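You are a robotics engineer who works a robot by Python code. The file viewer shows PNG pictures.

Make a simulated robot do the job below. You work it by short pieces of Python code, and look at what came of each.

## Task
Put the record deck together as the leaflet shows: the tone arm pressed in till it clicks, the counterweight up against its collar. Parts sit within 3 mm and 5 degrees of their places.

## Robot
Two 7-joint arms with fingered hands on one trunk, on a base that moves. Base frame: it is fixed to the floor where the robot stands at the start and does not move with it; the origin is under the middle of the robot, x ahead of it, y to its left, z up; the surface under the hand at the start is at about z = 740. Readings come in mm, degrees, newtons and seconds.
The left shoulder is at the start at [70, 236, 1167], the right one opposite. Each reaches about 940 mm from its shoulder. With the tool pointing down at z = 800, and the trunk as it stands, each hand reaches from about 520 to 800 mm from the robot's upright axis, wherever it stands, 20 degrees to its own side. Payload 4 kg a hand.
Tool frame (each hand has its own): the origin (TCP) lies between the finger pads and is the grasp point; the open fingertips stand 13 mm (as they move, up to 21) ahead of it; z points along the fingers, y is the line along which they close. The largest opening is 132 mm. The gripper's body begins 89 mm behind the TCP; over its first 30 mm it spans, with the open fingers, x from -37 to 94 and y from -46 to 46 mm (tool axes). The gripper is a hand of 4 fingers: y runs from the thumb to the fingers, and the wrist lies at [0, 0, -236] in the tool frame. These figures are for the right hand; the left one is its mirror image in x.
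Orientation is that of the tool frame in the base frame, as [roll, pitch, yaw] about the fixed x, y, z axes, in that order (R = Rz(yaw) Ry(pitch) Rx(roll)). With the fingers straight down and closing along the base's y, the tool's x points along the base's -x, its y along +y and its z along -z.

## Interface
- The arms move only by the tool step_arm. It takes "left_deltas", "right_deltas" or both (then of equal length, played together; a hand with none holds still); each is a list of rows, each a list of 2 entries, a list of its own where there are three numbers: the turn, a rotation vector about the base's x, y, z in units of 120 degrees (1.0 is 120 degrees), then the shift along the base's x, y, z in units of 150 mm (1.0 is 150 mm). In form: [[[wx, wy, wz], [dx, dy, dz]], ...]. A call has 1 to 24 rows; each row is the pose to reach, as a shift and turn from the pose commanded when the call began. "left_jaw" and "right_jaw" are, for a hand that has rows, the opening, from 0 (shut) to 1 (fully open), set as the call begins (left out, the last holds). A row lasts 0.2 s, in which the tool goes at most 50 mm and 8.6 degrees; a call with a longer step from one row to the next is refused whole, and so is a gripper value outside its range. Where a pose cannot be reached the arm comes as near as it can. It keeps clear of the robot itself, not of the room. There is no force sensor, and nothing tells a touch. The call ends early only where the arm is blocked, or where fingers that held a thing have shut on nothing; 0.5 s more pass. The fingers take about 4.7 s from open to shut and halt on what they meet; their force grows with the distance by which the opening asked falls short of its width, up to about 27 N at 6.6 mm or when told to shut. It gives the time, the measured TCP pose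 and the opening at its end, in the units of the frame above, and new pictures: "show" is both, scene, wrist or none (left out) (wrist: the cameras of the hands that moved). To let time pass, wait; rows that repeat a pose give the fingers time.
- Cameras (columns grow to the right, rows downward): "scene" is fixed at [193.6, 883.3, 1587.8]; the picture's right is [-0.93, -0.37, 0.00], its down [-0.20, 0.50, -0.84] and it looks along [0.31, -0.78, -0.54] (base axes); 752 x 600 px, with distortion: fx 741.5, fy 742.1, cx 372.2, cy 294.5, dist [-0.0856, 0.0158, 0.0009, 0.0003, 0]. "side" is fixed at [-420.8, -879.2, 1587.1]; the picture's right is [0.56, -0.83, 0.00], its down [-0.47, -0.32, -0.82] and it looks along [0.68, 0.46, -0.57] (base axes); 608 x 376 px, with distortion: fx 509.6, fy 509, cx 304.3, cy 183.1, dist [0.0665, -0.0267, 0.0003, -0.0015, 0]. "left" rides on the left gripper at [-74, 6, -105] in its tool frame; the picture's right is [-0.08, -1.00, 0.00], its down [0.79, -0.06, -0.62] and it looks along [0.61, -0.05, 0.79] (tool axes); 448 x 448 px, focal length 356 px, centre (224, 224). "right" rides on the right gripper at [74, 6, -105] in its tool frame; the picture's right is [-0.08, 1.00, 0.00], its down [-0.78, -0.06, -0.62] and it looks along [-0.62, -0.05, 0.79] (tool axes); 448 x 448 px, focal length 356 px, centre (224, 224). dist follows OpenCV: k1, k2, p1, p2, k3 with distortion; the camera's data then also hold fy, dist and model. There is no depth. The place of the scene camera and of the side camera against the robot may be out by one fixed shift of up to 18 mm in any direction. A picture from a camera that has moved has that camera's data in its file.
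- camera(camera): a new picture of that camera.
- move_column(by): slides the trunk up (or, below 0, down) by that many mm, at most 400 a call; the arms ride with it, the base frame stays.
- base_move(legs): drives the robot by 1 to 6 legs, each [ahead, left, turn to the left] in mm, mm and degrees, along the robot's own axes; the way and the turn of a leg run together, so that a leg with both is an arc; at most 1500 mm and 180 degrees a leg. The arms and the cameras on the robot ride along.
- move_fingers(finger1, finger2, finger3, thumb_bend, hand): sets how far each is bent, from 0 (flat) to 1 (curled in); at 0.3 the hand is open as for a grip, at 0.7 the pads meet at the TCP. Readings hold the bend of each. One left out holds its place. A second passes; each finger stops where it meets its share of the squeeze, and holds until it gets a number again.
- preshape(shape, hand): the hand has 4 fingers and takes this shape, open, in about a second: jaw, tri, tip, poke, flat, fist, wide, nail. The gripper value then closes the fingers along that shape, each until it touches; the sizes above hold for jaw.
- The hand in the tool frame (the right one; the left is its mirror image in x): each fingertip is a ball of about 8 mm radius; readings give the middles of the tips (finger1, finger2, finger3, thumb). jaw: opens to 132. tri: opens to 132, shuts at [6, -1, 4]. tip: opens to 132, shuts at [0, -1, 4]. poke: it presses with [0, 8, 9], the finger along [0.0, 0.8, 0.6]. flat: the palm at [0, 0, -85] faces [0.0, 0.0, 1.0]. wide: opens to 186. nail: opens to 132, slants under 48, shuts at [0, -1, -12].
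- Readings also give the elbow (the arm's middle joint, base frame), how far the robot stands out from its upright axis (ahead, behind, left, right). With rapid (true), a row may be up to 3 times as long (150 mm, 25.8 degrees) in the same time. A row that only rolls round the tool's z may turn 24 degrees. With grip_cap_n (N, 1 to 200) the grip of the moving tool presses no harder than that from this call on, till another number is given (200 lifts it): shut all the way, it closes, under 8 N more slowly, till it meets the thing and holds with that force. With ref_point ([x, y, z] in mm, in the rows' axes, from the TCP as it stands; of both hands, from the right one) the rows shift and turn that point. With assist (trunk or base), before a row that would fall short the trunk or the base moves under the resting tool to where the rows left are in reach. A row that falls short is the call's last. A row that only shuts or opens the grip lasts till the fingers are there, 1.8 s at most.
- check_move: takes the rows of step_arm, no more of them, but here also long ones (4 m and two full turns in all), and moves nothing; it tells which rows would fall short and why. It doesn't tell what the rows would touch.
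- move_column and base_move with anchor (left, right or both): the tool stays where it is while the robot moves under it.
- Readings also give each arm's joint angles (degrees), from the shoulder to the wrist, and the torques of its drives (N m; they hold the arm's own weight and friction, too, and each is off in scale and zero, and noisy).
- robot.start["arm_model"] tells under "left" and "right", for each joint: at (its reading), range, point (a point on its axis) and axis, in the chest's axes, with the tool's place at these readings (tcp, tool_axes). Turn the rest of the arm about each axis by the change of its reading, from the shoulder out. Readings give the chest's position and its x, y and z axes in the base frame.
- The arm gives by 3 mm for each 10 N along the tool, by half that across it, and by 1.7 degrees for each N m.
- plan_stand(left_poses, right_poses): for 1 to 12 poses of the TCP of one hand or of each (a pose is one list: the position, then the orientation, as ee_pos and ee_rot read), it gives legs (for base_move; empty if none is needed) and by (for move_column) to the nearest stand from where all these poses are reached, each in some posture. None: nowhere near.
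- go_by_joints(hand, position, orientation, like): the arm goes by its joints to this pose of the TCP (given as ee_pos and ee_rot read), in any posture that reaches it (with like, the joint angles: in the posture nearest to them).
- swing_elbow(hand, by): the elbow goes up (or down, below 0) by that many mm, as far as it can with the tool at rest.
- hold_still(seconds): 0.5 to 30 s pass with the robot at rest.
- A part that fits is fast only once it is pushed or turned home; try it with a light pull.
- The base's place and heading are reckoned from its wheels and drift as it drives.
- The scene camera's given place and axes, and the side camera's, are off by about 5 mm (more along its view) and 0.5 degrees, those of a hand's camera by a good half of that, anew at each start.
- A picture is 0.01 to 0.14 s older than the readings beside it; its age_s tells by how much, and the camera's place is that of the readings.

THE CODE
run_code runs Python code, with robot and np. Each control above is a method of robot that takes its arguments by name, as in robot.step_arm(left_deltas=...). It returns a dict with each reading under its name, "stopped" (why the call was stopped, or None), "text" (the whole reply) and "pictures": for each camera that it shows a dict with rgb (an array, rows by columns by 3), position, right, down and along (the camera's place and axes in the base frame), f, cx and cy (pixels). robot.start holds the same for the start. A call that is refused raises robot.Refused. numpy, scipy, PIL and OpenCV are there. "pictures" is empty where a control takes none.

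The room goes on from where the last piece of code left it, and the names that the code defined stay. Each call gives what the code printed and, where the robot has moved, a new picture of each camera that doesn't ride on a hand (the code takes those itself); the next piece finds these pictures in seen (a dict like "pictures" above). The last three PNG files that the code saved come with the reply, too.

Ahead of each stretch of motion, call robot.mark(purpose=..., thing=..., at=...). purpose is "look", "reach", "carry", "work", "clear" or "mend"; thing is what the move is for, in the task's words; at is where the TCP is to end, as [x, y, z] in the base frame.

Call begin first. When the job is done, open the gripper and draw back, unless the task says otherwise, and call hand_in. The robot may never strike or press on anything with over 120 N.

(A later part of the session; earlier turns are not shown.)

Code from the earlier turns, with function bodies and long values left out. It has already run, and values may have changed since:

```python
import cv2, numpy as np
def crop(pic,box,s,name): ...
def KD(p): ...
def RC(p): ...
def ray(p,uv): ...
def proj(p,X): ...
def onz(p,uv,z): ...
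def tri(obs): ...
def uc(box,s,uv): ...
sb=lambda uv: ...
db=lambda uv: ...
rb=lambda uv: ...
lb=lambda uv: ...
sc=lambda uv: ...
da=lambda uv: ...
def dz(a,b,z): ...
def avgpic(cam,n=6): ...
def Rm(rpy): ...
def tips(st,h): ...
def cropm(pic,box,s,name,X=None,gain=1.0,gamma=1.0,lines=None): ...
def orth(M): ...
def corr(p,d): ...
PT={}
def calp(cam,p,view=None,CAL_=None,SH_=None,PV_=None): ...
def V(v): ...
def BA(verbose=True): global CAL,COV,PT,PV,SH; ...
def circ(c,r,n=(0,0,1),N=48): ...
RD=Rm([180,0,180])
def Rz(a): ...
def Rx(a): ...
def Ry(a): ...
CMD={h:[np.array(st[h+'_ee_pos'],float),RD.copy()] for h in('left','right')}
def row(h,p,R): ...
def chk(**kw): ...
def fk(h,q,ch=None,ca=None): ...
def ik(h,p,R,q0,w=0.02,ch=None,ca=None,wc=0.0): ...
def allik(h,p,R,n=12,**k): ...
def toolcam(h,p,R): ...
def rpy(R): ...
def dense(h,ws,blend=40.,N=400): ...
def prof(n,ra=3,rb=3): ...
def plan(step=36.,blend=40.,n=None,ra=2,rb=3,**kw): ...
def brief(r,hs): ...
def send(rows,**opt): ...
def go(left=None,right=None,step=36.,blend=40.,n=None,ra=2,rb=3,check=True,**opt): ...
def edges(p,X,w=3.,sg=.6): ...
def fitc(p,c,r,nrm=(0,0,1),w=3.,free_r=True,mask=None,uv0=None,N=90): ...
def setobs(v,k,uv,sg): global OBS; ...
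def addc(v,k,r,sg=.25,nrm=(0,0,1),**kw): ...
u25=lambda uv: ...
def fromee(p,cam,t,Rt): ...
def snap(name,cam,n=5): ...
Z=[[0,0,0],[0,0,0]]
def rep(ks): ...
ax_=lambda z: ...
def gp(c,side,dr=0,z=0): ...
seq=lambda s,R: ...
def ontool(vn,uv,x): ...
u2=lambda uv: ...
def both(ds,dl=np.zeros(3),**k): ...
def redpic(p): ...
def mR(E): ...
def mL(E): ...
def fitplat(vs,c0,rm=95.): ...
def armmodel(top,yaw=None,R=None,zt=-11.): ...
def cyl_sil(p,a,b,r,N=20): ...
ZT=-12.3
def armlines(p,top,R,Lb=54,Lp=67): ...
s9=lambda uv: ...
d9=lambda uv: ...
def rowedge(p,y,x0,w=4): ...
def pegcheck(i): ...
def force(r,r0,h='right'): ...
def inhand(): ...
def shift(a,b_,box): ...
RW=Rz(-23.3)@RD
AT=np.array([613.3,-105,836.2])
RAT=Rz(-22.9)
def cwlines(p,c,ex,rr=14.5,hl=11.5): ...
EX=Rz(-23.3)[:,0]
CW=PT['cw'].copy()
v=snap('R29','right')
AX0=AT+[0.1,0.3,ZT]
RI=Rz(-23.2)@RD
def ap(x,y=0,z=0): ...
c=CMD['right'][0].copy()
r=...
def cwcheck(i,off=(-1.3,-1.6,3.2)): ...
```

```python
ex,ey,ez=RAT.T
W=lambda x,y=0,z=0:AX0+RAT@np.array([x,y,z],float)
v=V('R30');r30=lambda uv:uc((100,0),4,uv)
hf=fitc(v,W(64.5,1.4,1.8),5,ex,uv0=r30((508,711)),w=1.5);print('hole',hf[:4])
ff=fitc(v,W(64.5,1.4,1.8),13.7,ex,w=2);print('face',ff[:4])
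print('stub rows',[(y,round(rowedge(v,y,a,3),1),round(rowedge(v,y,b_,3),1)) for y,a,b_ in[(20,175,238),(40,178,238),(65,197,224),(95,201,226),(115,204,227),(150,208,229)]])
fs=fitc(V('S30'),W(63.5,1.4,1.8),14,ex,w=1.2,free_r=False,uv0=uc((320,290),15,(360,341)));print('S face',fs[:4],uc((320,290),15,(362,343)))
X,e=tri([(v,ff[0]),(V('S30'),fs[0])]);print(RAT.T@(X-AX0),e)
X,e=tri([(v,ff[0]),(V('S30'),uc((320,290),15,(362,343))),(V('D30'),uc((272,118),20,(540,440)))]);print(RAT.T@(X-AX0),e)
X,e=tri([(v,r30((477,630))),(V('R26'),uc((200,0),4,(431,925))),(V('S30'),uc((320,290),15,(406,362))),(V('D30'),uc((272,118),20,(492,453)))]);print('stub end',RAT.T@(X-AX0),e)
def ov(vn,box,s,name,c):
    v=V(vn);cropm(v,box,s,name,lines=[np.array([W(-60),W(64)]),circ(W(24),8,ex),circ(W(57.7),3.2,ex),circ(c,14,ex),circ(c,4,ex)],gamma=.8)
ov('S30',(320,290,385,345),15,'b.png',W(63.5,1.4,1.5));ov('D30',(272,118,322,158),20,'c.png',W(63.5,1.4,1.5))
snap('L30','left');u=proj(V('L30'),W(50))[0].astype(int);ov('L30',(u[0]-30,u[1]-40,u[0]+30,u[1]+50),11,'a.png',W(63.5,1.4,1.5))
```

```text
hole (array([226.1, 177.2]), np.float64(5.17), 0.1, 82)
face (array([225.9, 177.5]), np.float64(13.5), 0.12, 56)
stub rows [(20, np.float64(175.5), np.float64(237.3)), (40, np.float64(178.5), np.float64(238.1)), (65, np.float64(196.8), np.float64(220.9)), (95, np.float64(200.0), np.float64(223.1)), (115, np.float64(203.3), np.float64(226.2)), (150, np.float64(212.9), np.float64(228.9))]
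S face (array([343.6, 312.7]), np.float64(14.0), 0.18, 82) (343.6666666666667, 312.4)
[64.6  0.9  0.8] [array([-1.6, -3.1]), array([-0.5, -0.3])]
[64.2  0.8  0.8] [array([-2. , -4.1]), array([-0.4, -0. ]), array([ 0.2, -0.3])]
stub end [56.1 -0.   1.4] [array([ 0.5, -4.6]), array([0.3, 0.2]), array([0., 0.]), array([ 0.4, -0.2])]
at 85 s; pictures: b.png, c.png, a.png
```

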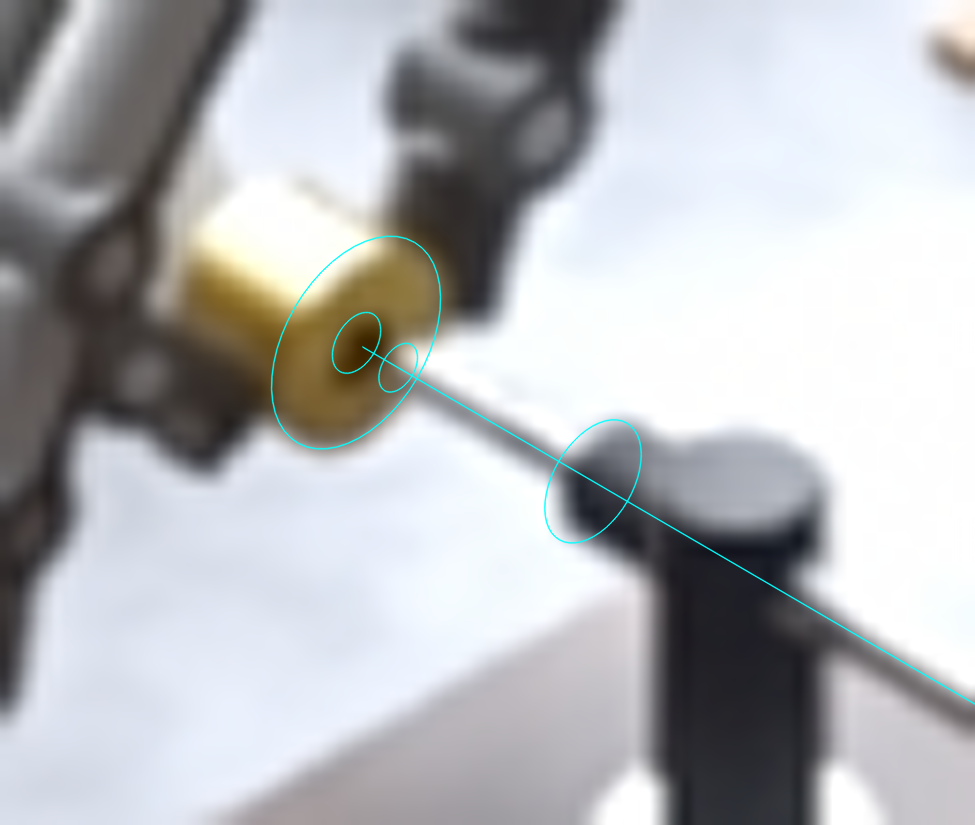

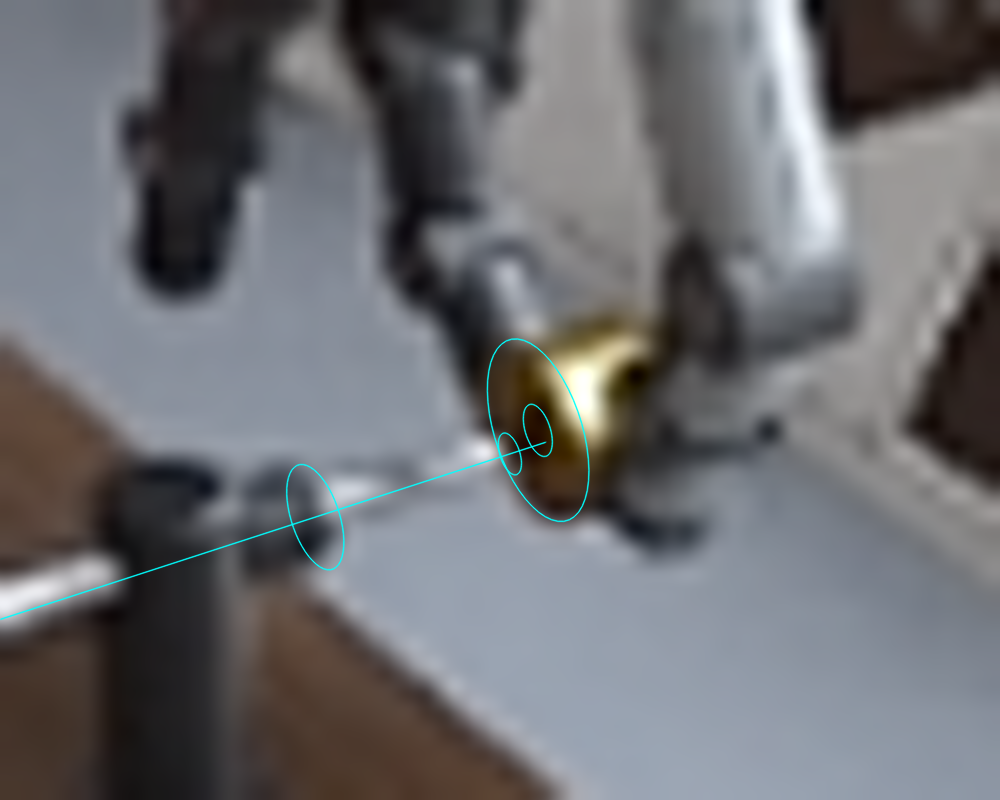

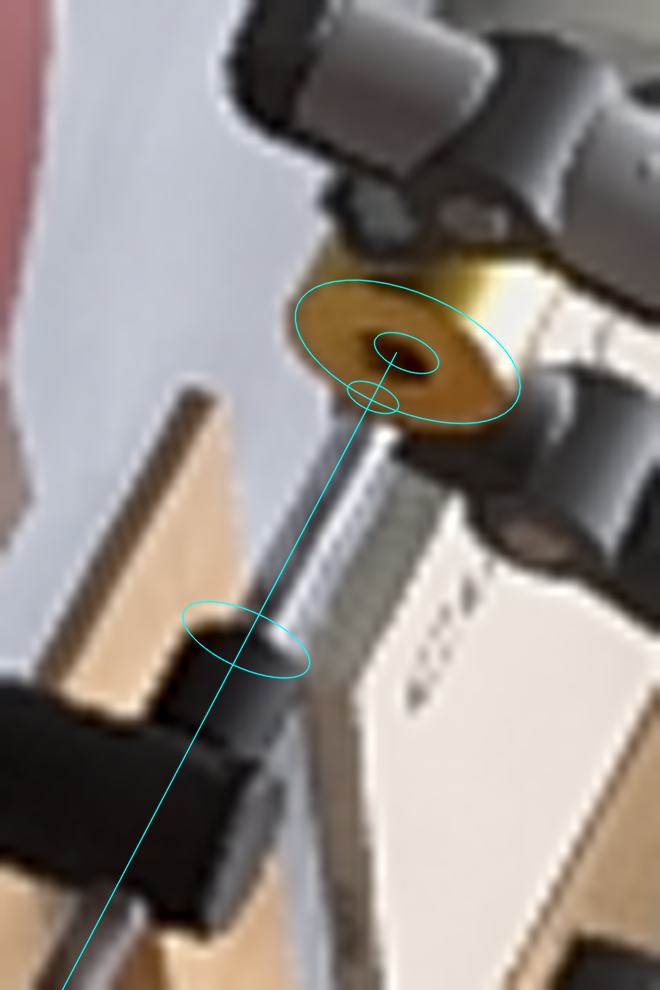

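```python
rfree=r;c=CMD['right'][0].copy()
r=go(right=[(c+RAT@[-2.5,-1.7,-.2],RI),(c+RAT@[-13,-1.7,-.2],RI)],step=2.8,blend=1.2,ra=0,rb=1)
print('force',RAT.T@force(r,rfree))
def look(i):
    v=snap('R%d'%i,'right');cropm(v,(100,0,350,280),4,'a.png',gamma=.7)
    v=snap('L%d'%i,'left');cropm(v,(u[0]-30,u[1]-40,u[0]+30,u[1]+50),11,'b.png',gamma=.8)
    snap('S%d'%i,'scene');snap('D%d'%i,'side')
    print('head',shift('S27','S%d'%i,(428,358,451,380)),'plinth',shift('S27','S%d'%i,(455,378,470,400)))
look(31)
```

```text
t 87.0 stopped None
right pos [668.3, -128.8, 827.3] err [-0.8 -0.5  0.4] rot [179.9, 0.1, 156.9] rerr [ 0.1 -0.1  0.1] w 23.9 
  q [98.8, 9.1, -119.0, 55.3, -71.4, 22.4, 70.9] tau [25.23, 0.09, 6.79, -2.96, 0.24, 0.05, 0.04] 
  tips [[23.0, 78.3, 4.0], [-0.3, 18.7, 5.5], [-23.0, 76.8, 4.4], [-1.0, -20.1, 2.2]] [0.26, 0.63, 0.27, 0.63]
["right joints allow a turn about the tool's z of: [110.0, -260.0]"]
force [-0.9  0.9  0.4]
head ([-0.01, -0.02], 0.999) plinth ([0.01, -0.02], 1.0)
at 87 s; pictures: scene, side, a.png, b.png
```

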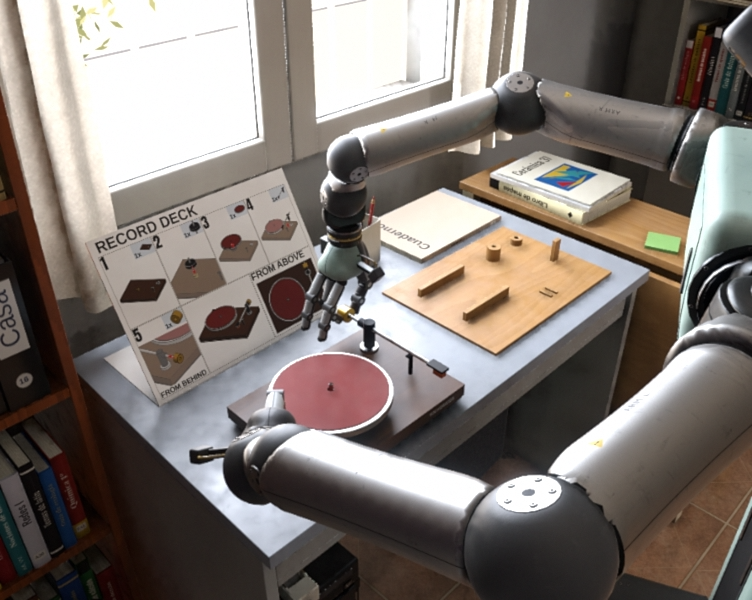

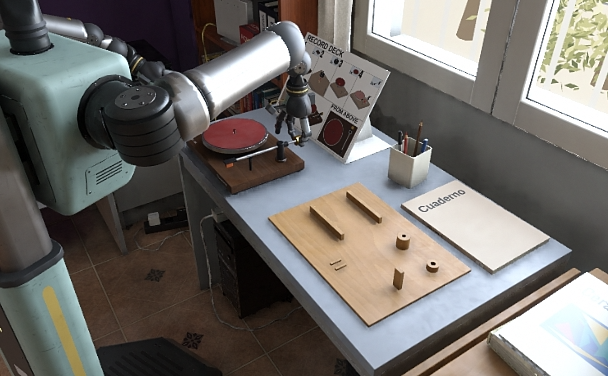

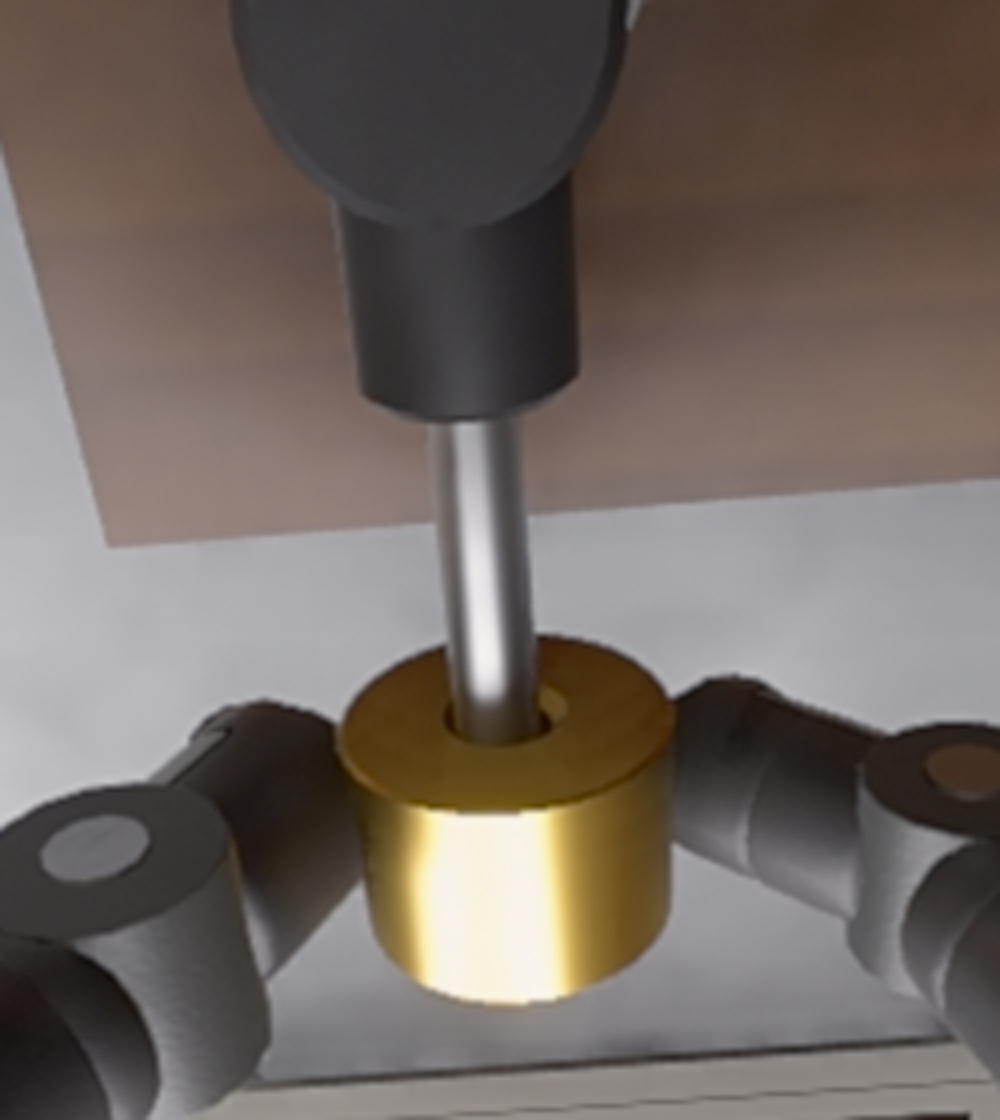

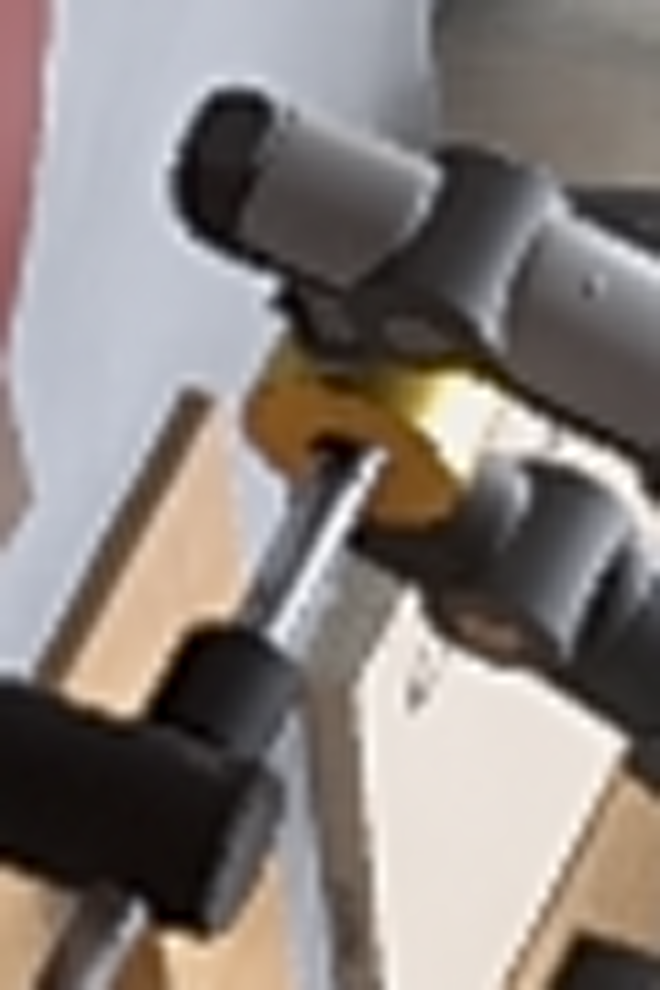

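```python
c=CMD['right'][0].copy()
robot.mark(purpose='work',thing='counterweight',at=(c+RAT@[-28,-.6,0]).tolist())
r=go(right=[(c+RAT@[-4,-.6,0],RI),(c+RAT@[-28.6,-.6,0],RI)],step=5,blend=2,ra=1,rb=3)
print('force',RAT.T@force(r,rfree));look(32)
```

```text
t 88.9 stopped None
right pos [642.3, -119.1, 827.8] err [-0.2 -1.3  0.9] rot [179.9, 0.2, 156.8] rerr [ 0.  -0.2  0. ] w 23.9 
  q [99.4, 12.8, -115.7, 65.1, -71.9, 17.8, 76.3] tau [24.22, -0.11, 7.71, -2.35, -0.34, 0.48, 0.09] 
  tips [[23.0, 78.3, 4.0], [-0.4, 19.8, 4.7], [-23.0, 76.8, 4.4], [-1.0, -20.1, 2.2]] [0.26, 0.63, 0.27, 0.63]
["right joints allow a turn about the tool's z of: [100.0, -270.0]"]
force [-3.7 -0.2  2.5]
head ([-0.06, 0.01], 0.998) plinth ([-0.01, -0.03], 1.0)
at 89 s; pictures: scene, side, a.png, b.png
```

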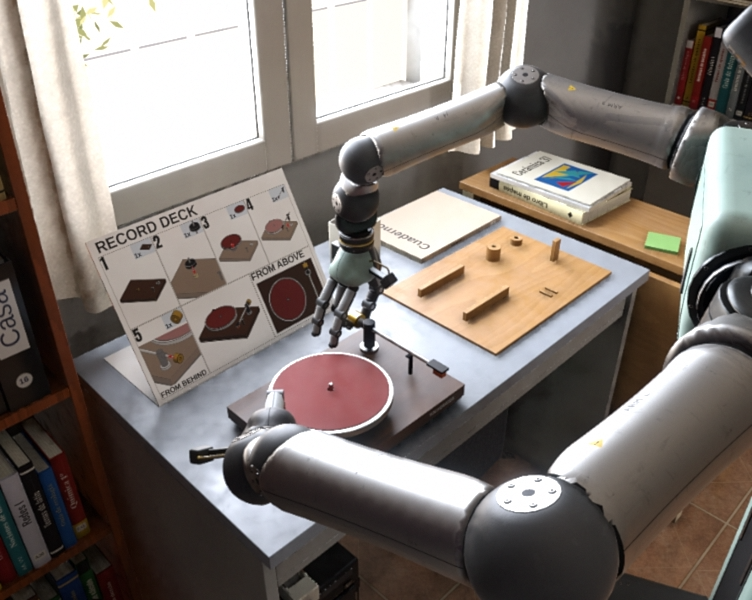

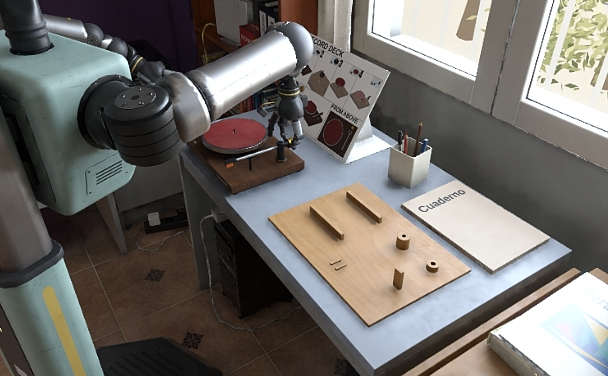

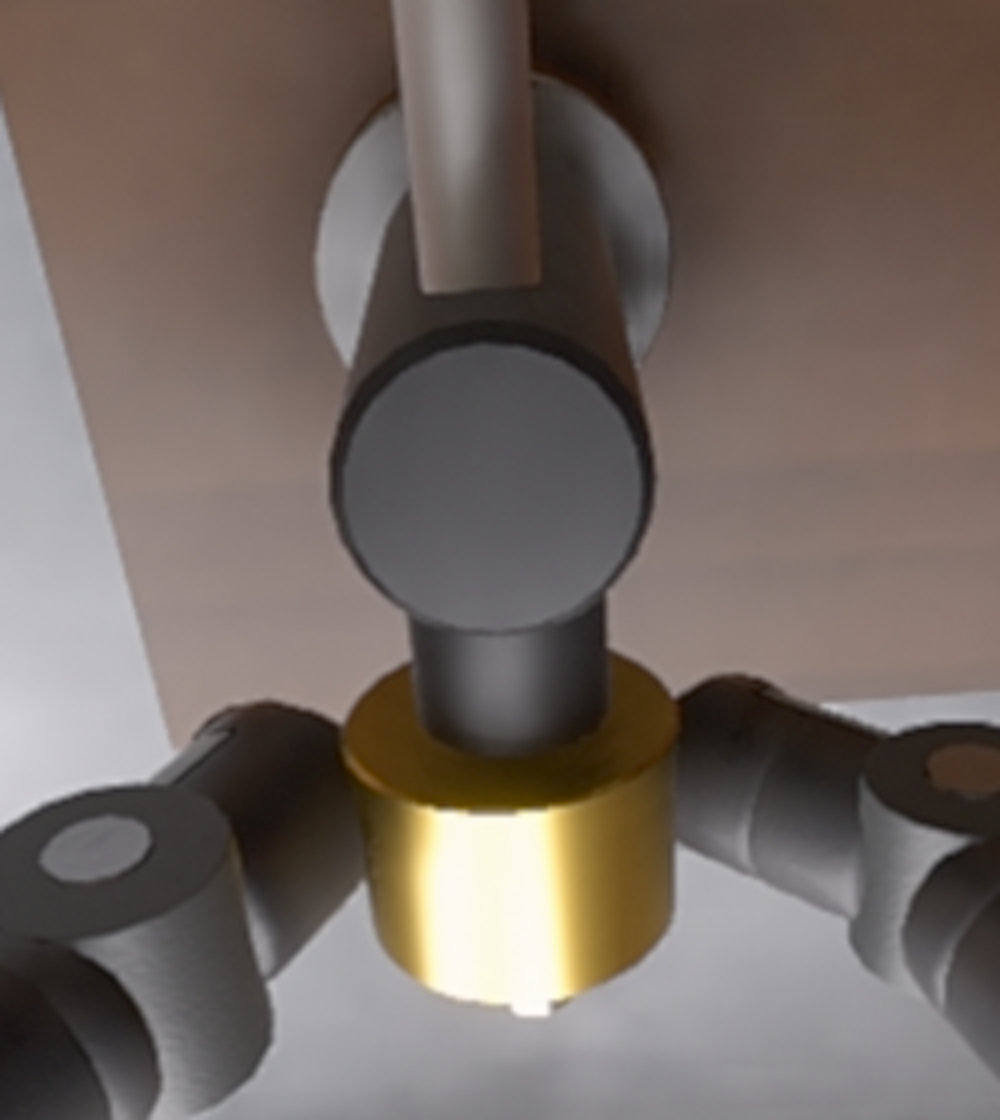

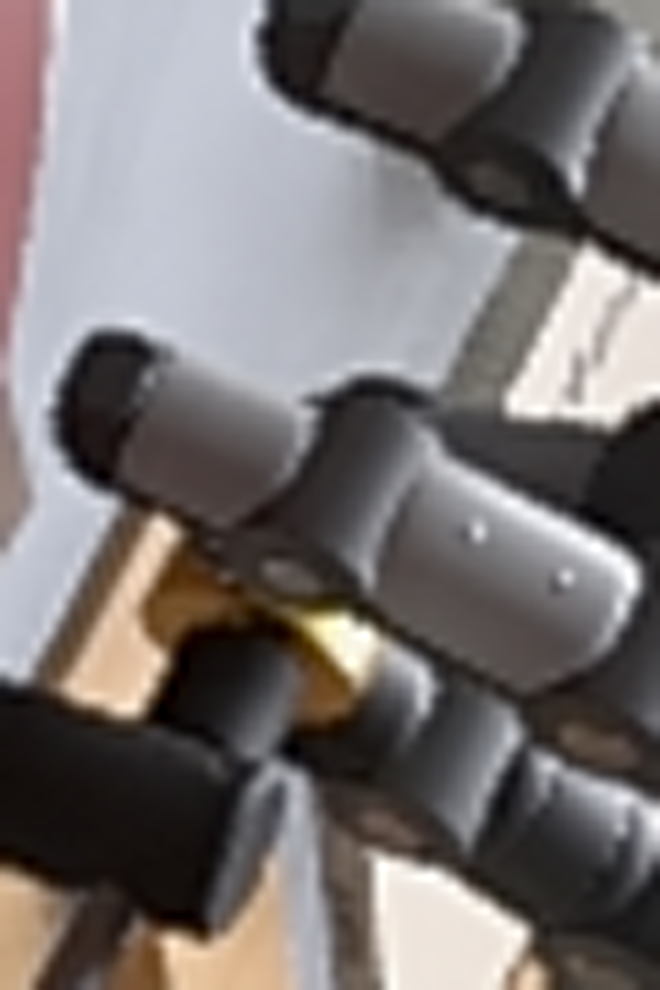

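```python
c=CMD['right'][0].copy()
r=go(right=[(c+RAT@[-1.3,0,-.3],RI)],n=2,ra=0,rb=0)
print('force',RAT.T@force(r,rfree));look(33)
print('post in hand camera',shift('R32','R33',(180,75,270,165)),'weight',shift('R32','R33',(190,195,265,250)))
```

```text
t 89.5 stopped None
right pos [642.1, -119.0, 827.9] err [ 0.8 -1.7  1.3] rot [179.9, 0.2, 156.8] rerr [ 0.  -0.2  0. ] w 23.7 
  q [99.4, 12.9, -115.6, 65.3, -71.9, 17.6, 76.5] tau [22.98, -0.35, 7.05, -1.09, -0.49, 0.95, 0.06] 
  tips [[23.0, 78.3, 4.0], [-0.4, 19.8, 4.7], [-23.0, 76.8, 4.4], [-1.0, -20.1, 2.2]] [0.26, 0.63, 0.27, 0.63]
["right joints allow a turn about the tool's z of: [100.0, -270.0]"]
force [-5.6 -0.4  0.4]
head ([-0.06, 0.03], 0.997) plinth ([0.01, -0.01], 1.0)
post in hand camera ([0.06, 0.49], 0.998) weight ([0.05, 0.34], 0.999)
at 90 s; pictures: scene, side, a.png, b.png
```

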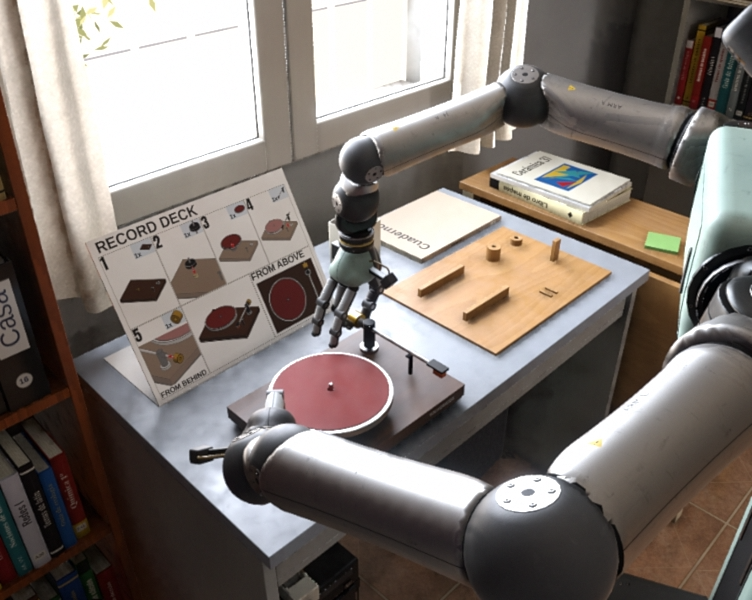

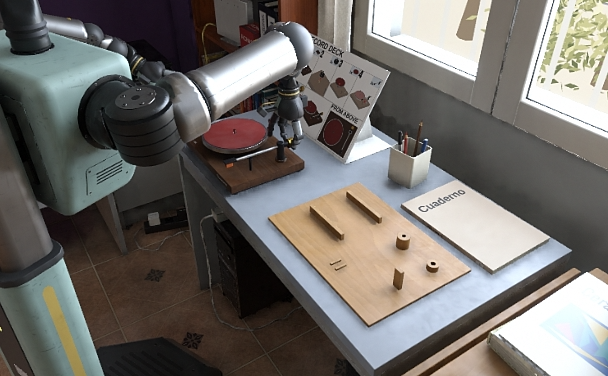

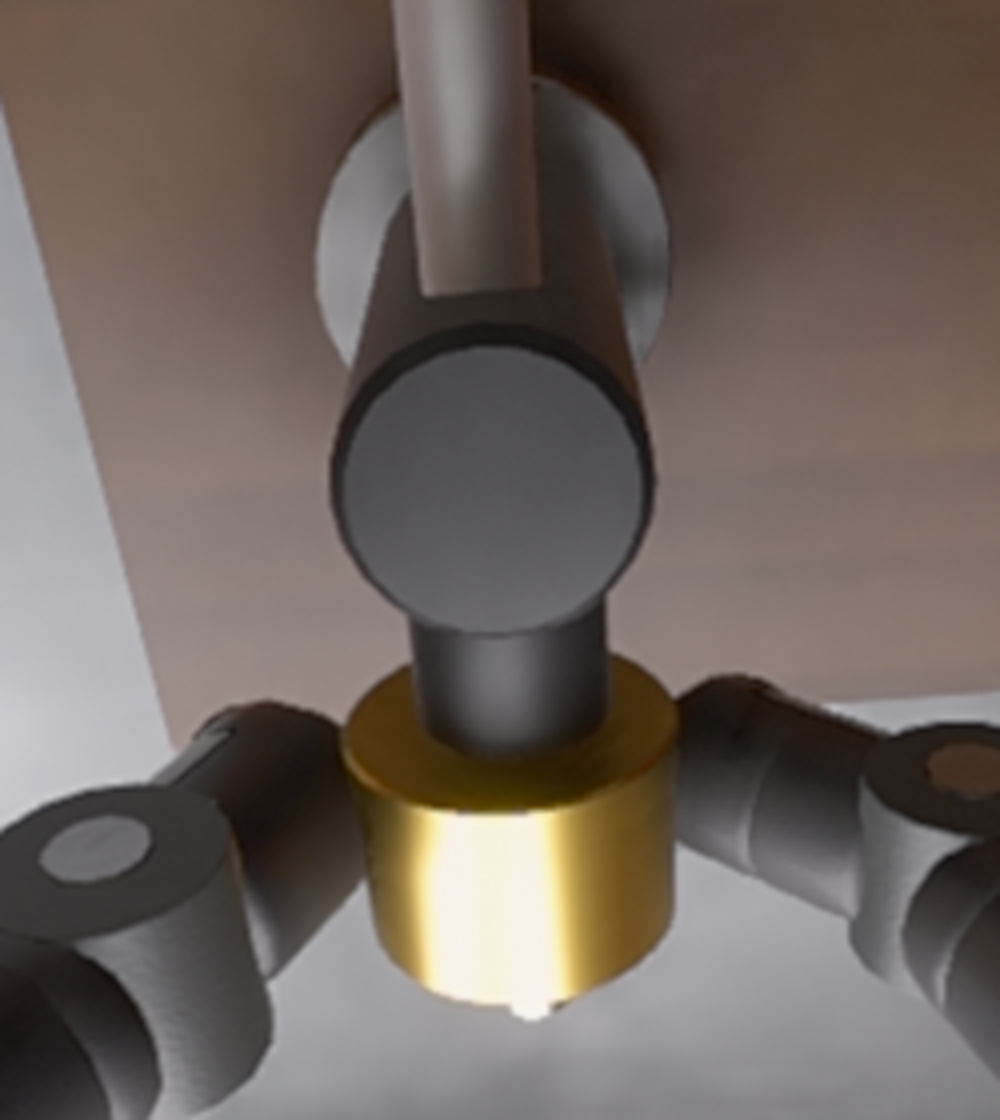

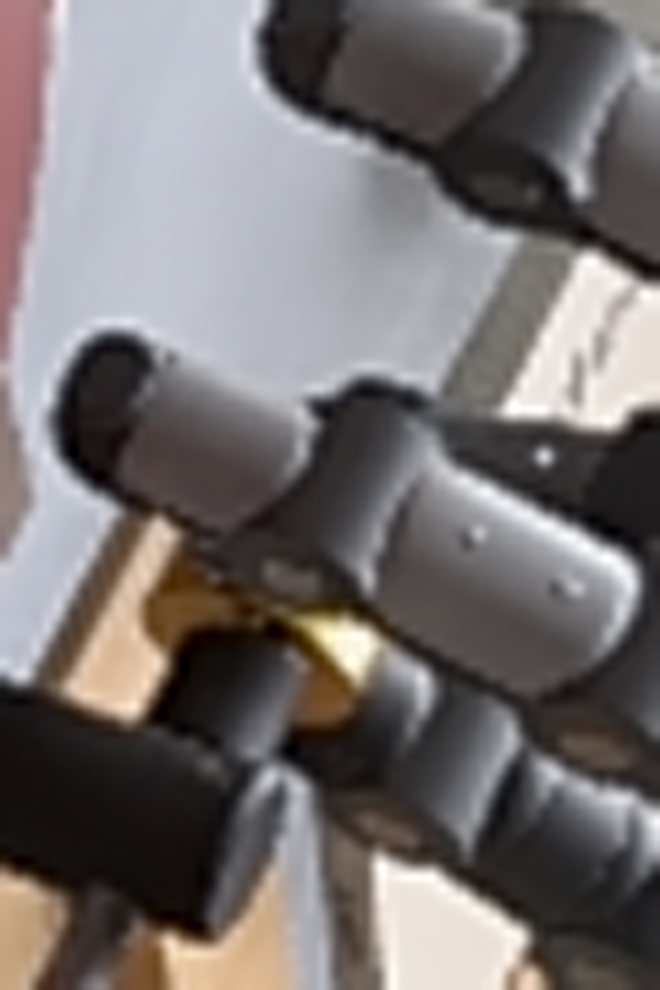

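```python
c=CMD['right'][0].copy()
robot.mark(purpose='clear',thing='counterweight',at=[575,-200,960])
r=send({'right_deltas':[Z]},right_jaw=48/132)
r=go(right=[(c+[0.5,0,65],RI),([575,-200,960],RI)],step=30,blend=28,ra=3,rb=2)
v=snap('R34','right');cropm(v,(200,0,448,260),4,'a.png',lines=armlines(v,AT,RAT)[:1]+cwlines(v,W(33,0,0.3),ex,14,10)[:2],gamma=.8)
v=snap('L34','left');cropm(v,(200,40,400,290),4.5,'b.png',gamma=.8)
v=snap('S34','scene');snap('D34','side');cropm(v,(220,290,480,500),4.5,'c.png')
print('head',shift('S27','S34',(428,358,451,380)),'plinth since start',shift('S','S34',(455,378,470,400)),'cup',shift('S',"S34",(325,215,360,275)),'leaflet',shift('S','S34',(90,230,200,400)))
m1=fitc(V('S34'),[609,65,814.5],95,w=2,mask=lambda E,X:(E[:,0]>295)&(E[:,1]<425)|(E[:,1]<385));m2=fitc(V('D26'),[609,65,814.5],95,w=2);m3=fitc(V('L34'),[609,65,814.5],95,w=3)
print('platter centre',tri([(V('S34'),m1[0]),(V('D26'),m2[0]),(V('L34'),m3[0])]),'bearing',PT['bearing'])
```

```text
t 91.2 stopped None
right pos [641.8, -118.4, 826.7] err [ 0.5 -1.1  0.1] rot [179.9, 0.1, 156.9] rerr [ 0.1 -0.1  0.1] w 47.1 
  q [99.4, 12.9, -115.6, 65.5, -71.9, 17.7, 76.6] tau [24.67, -0.35, 6.6, -2.59, 0.07, -0.06, -0.01] 
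  tips [[23.1, 103.0, -11.8], [-0.2, 32.2, 5.3], [-22.8, 98.9, -8.9], [0.0, -33.2, 3.4]] [0.01, 0.55, 0.04, 0.56]
["right joints allow a turn about the tool's z of: [100.0, -270.0]"]
t 94.1 stopped None
right pos [574.2, -200.5, 959.1] err [-0.8 -0.5 -0.9] rot [179.9, 0.1, 156.9] rerr [ 0.1 -0.1  0.1] w 46.8 
  q [122.4, 29.0, -122.6, 92.4, -73.1, 27.1, 82.5] tau [19.63, -2.01, 8.0, -3.71, 0.09, -0.24, 0.09] 
  tips [[23.1, 103.0, -11.8], [-0.2, 32.2, 5.3], [-23.4, 97.8, -8.1], [0.0, -33.2, 3.4]] [0.0, 0.55, 0.05, 0.56]
["right joints allow a turn about the tool's z of: [90.0, -260.0]"]
head ([-0.03, -0.09], 0.994) plinth since start ([-0.02, -0.03], 0.998) cup ([-0.08, -0.02], 0.988) leaflet ([0.03, 0.02], 0.998)
platter centre (array([609.9,  64.4, 815.8]), [array([-0. , -0.2]), array([-0.5,  0.5]), array([ 1.6, -1.1])]) bearing [608.5  65.1 786.6]
at 94 s; pictures: scene, side, a.png, b.png, c.png
```

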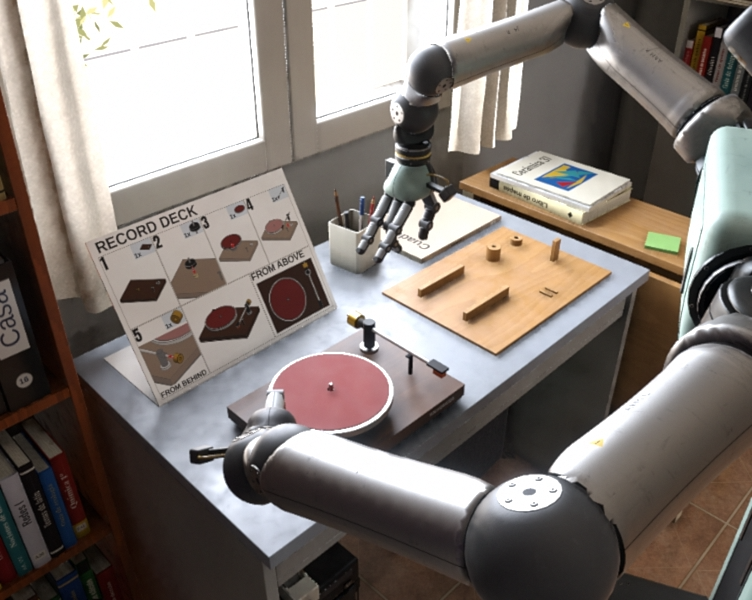

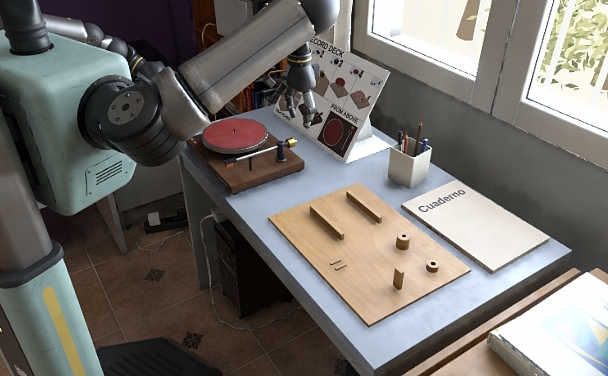

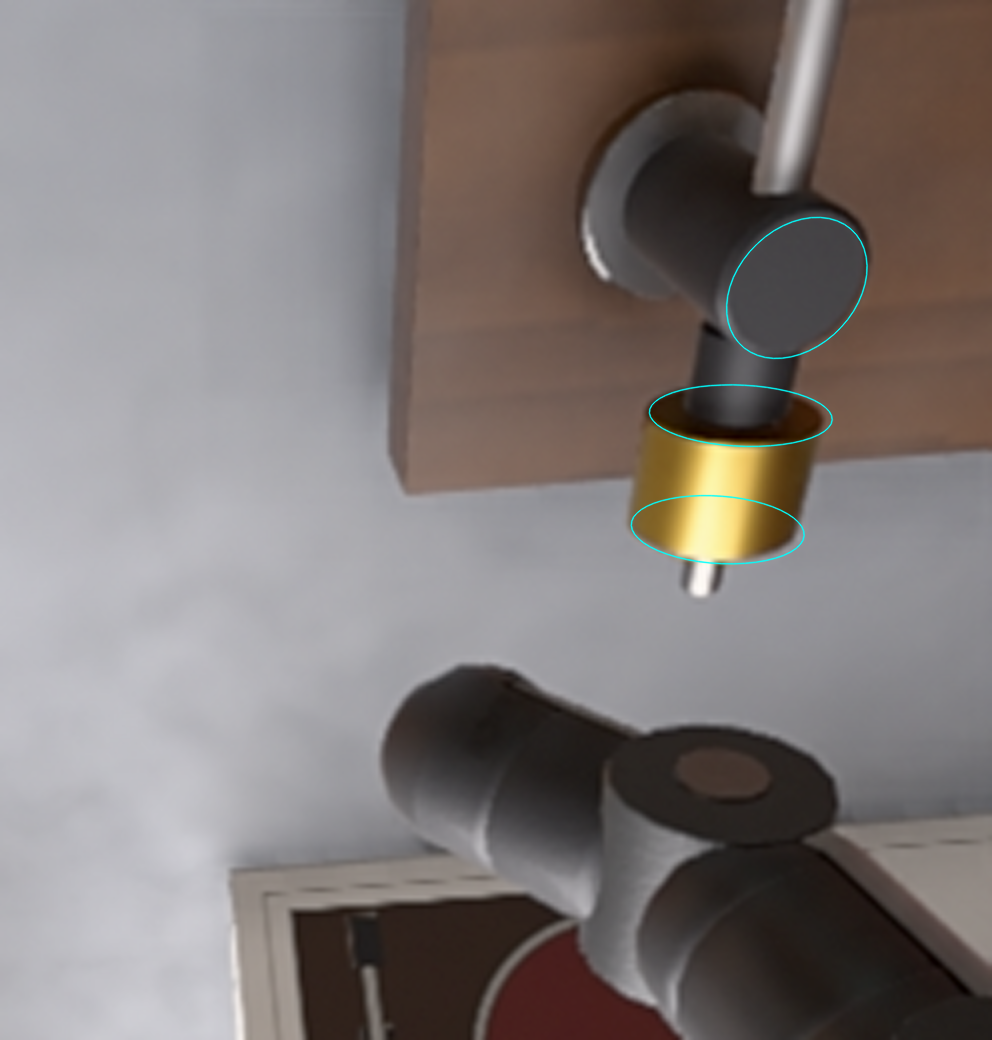

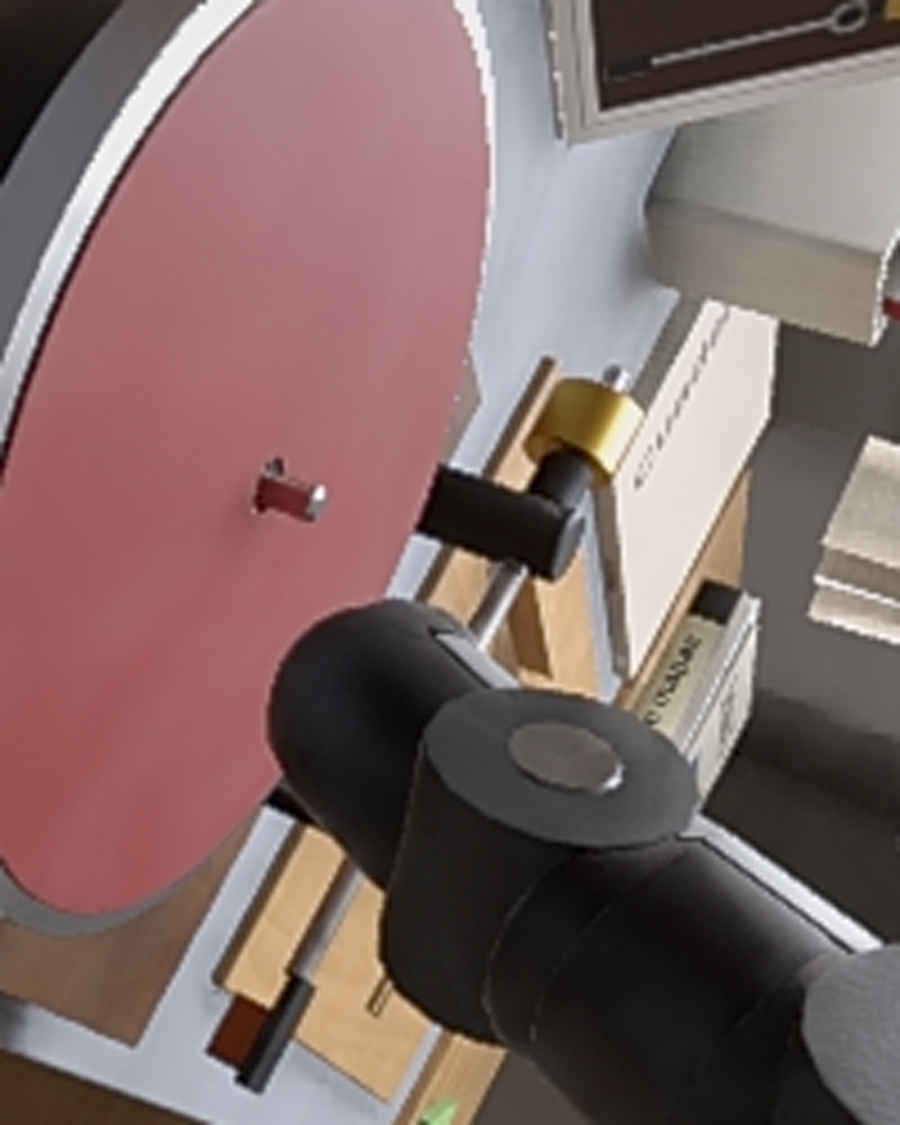

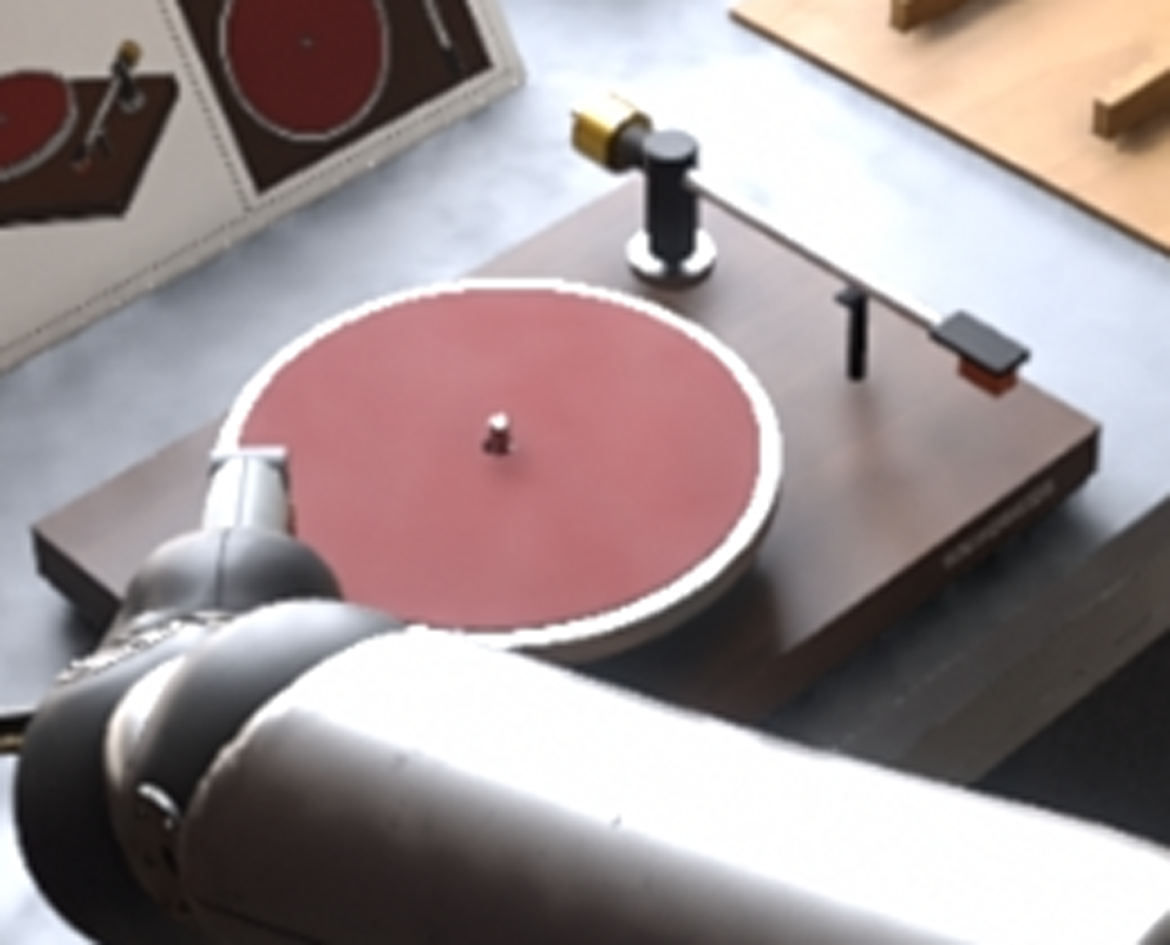

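Request:
hand_in()

```text
Handed in.
```

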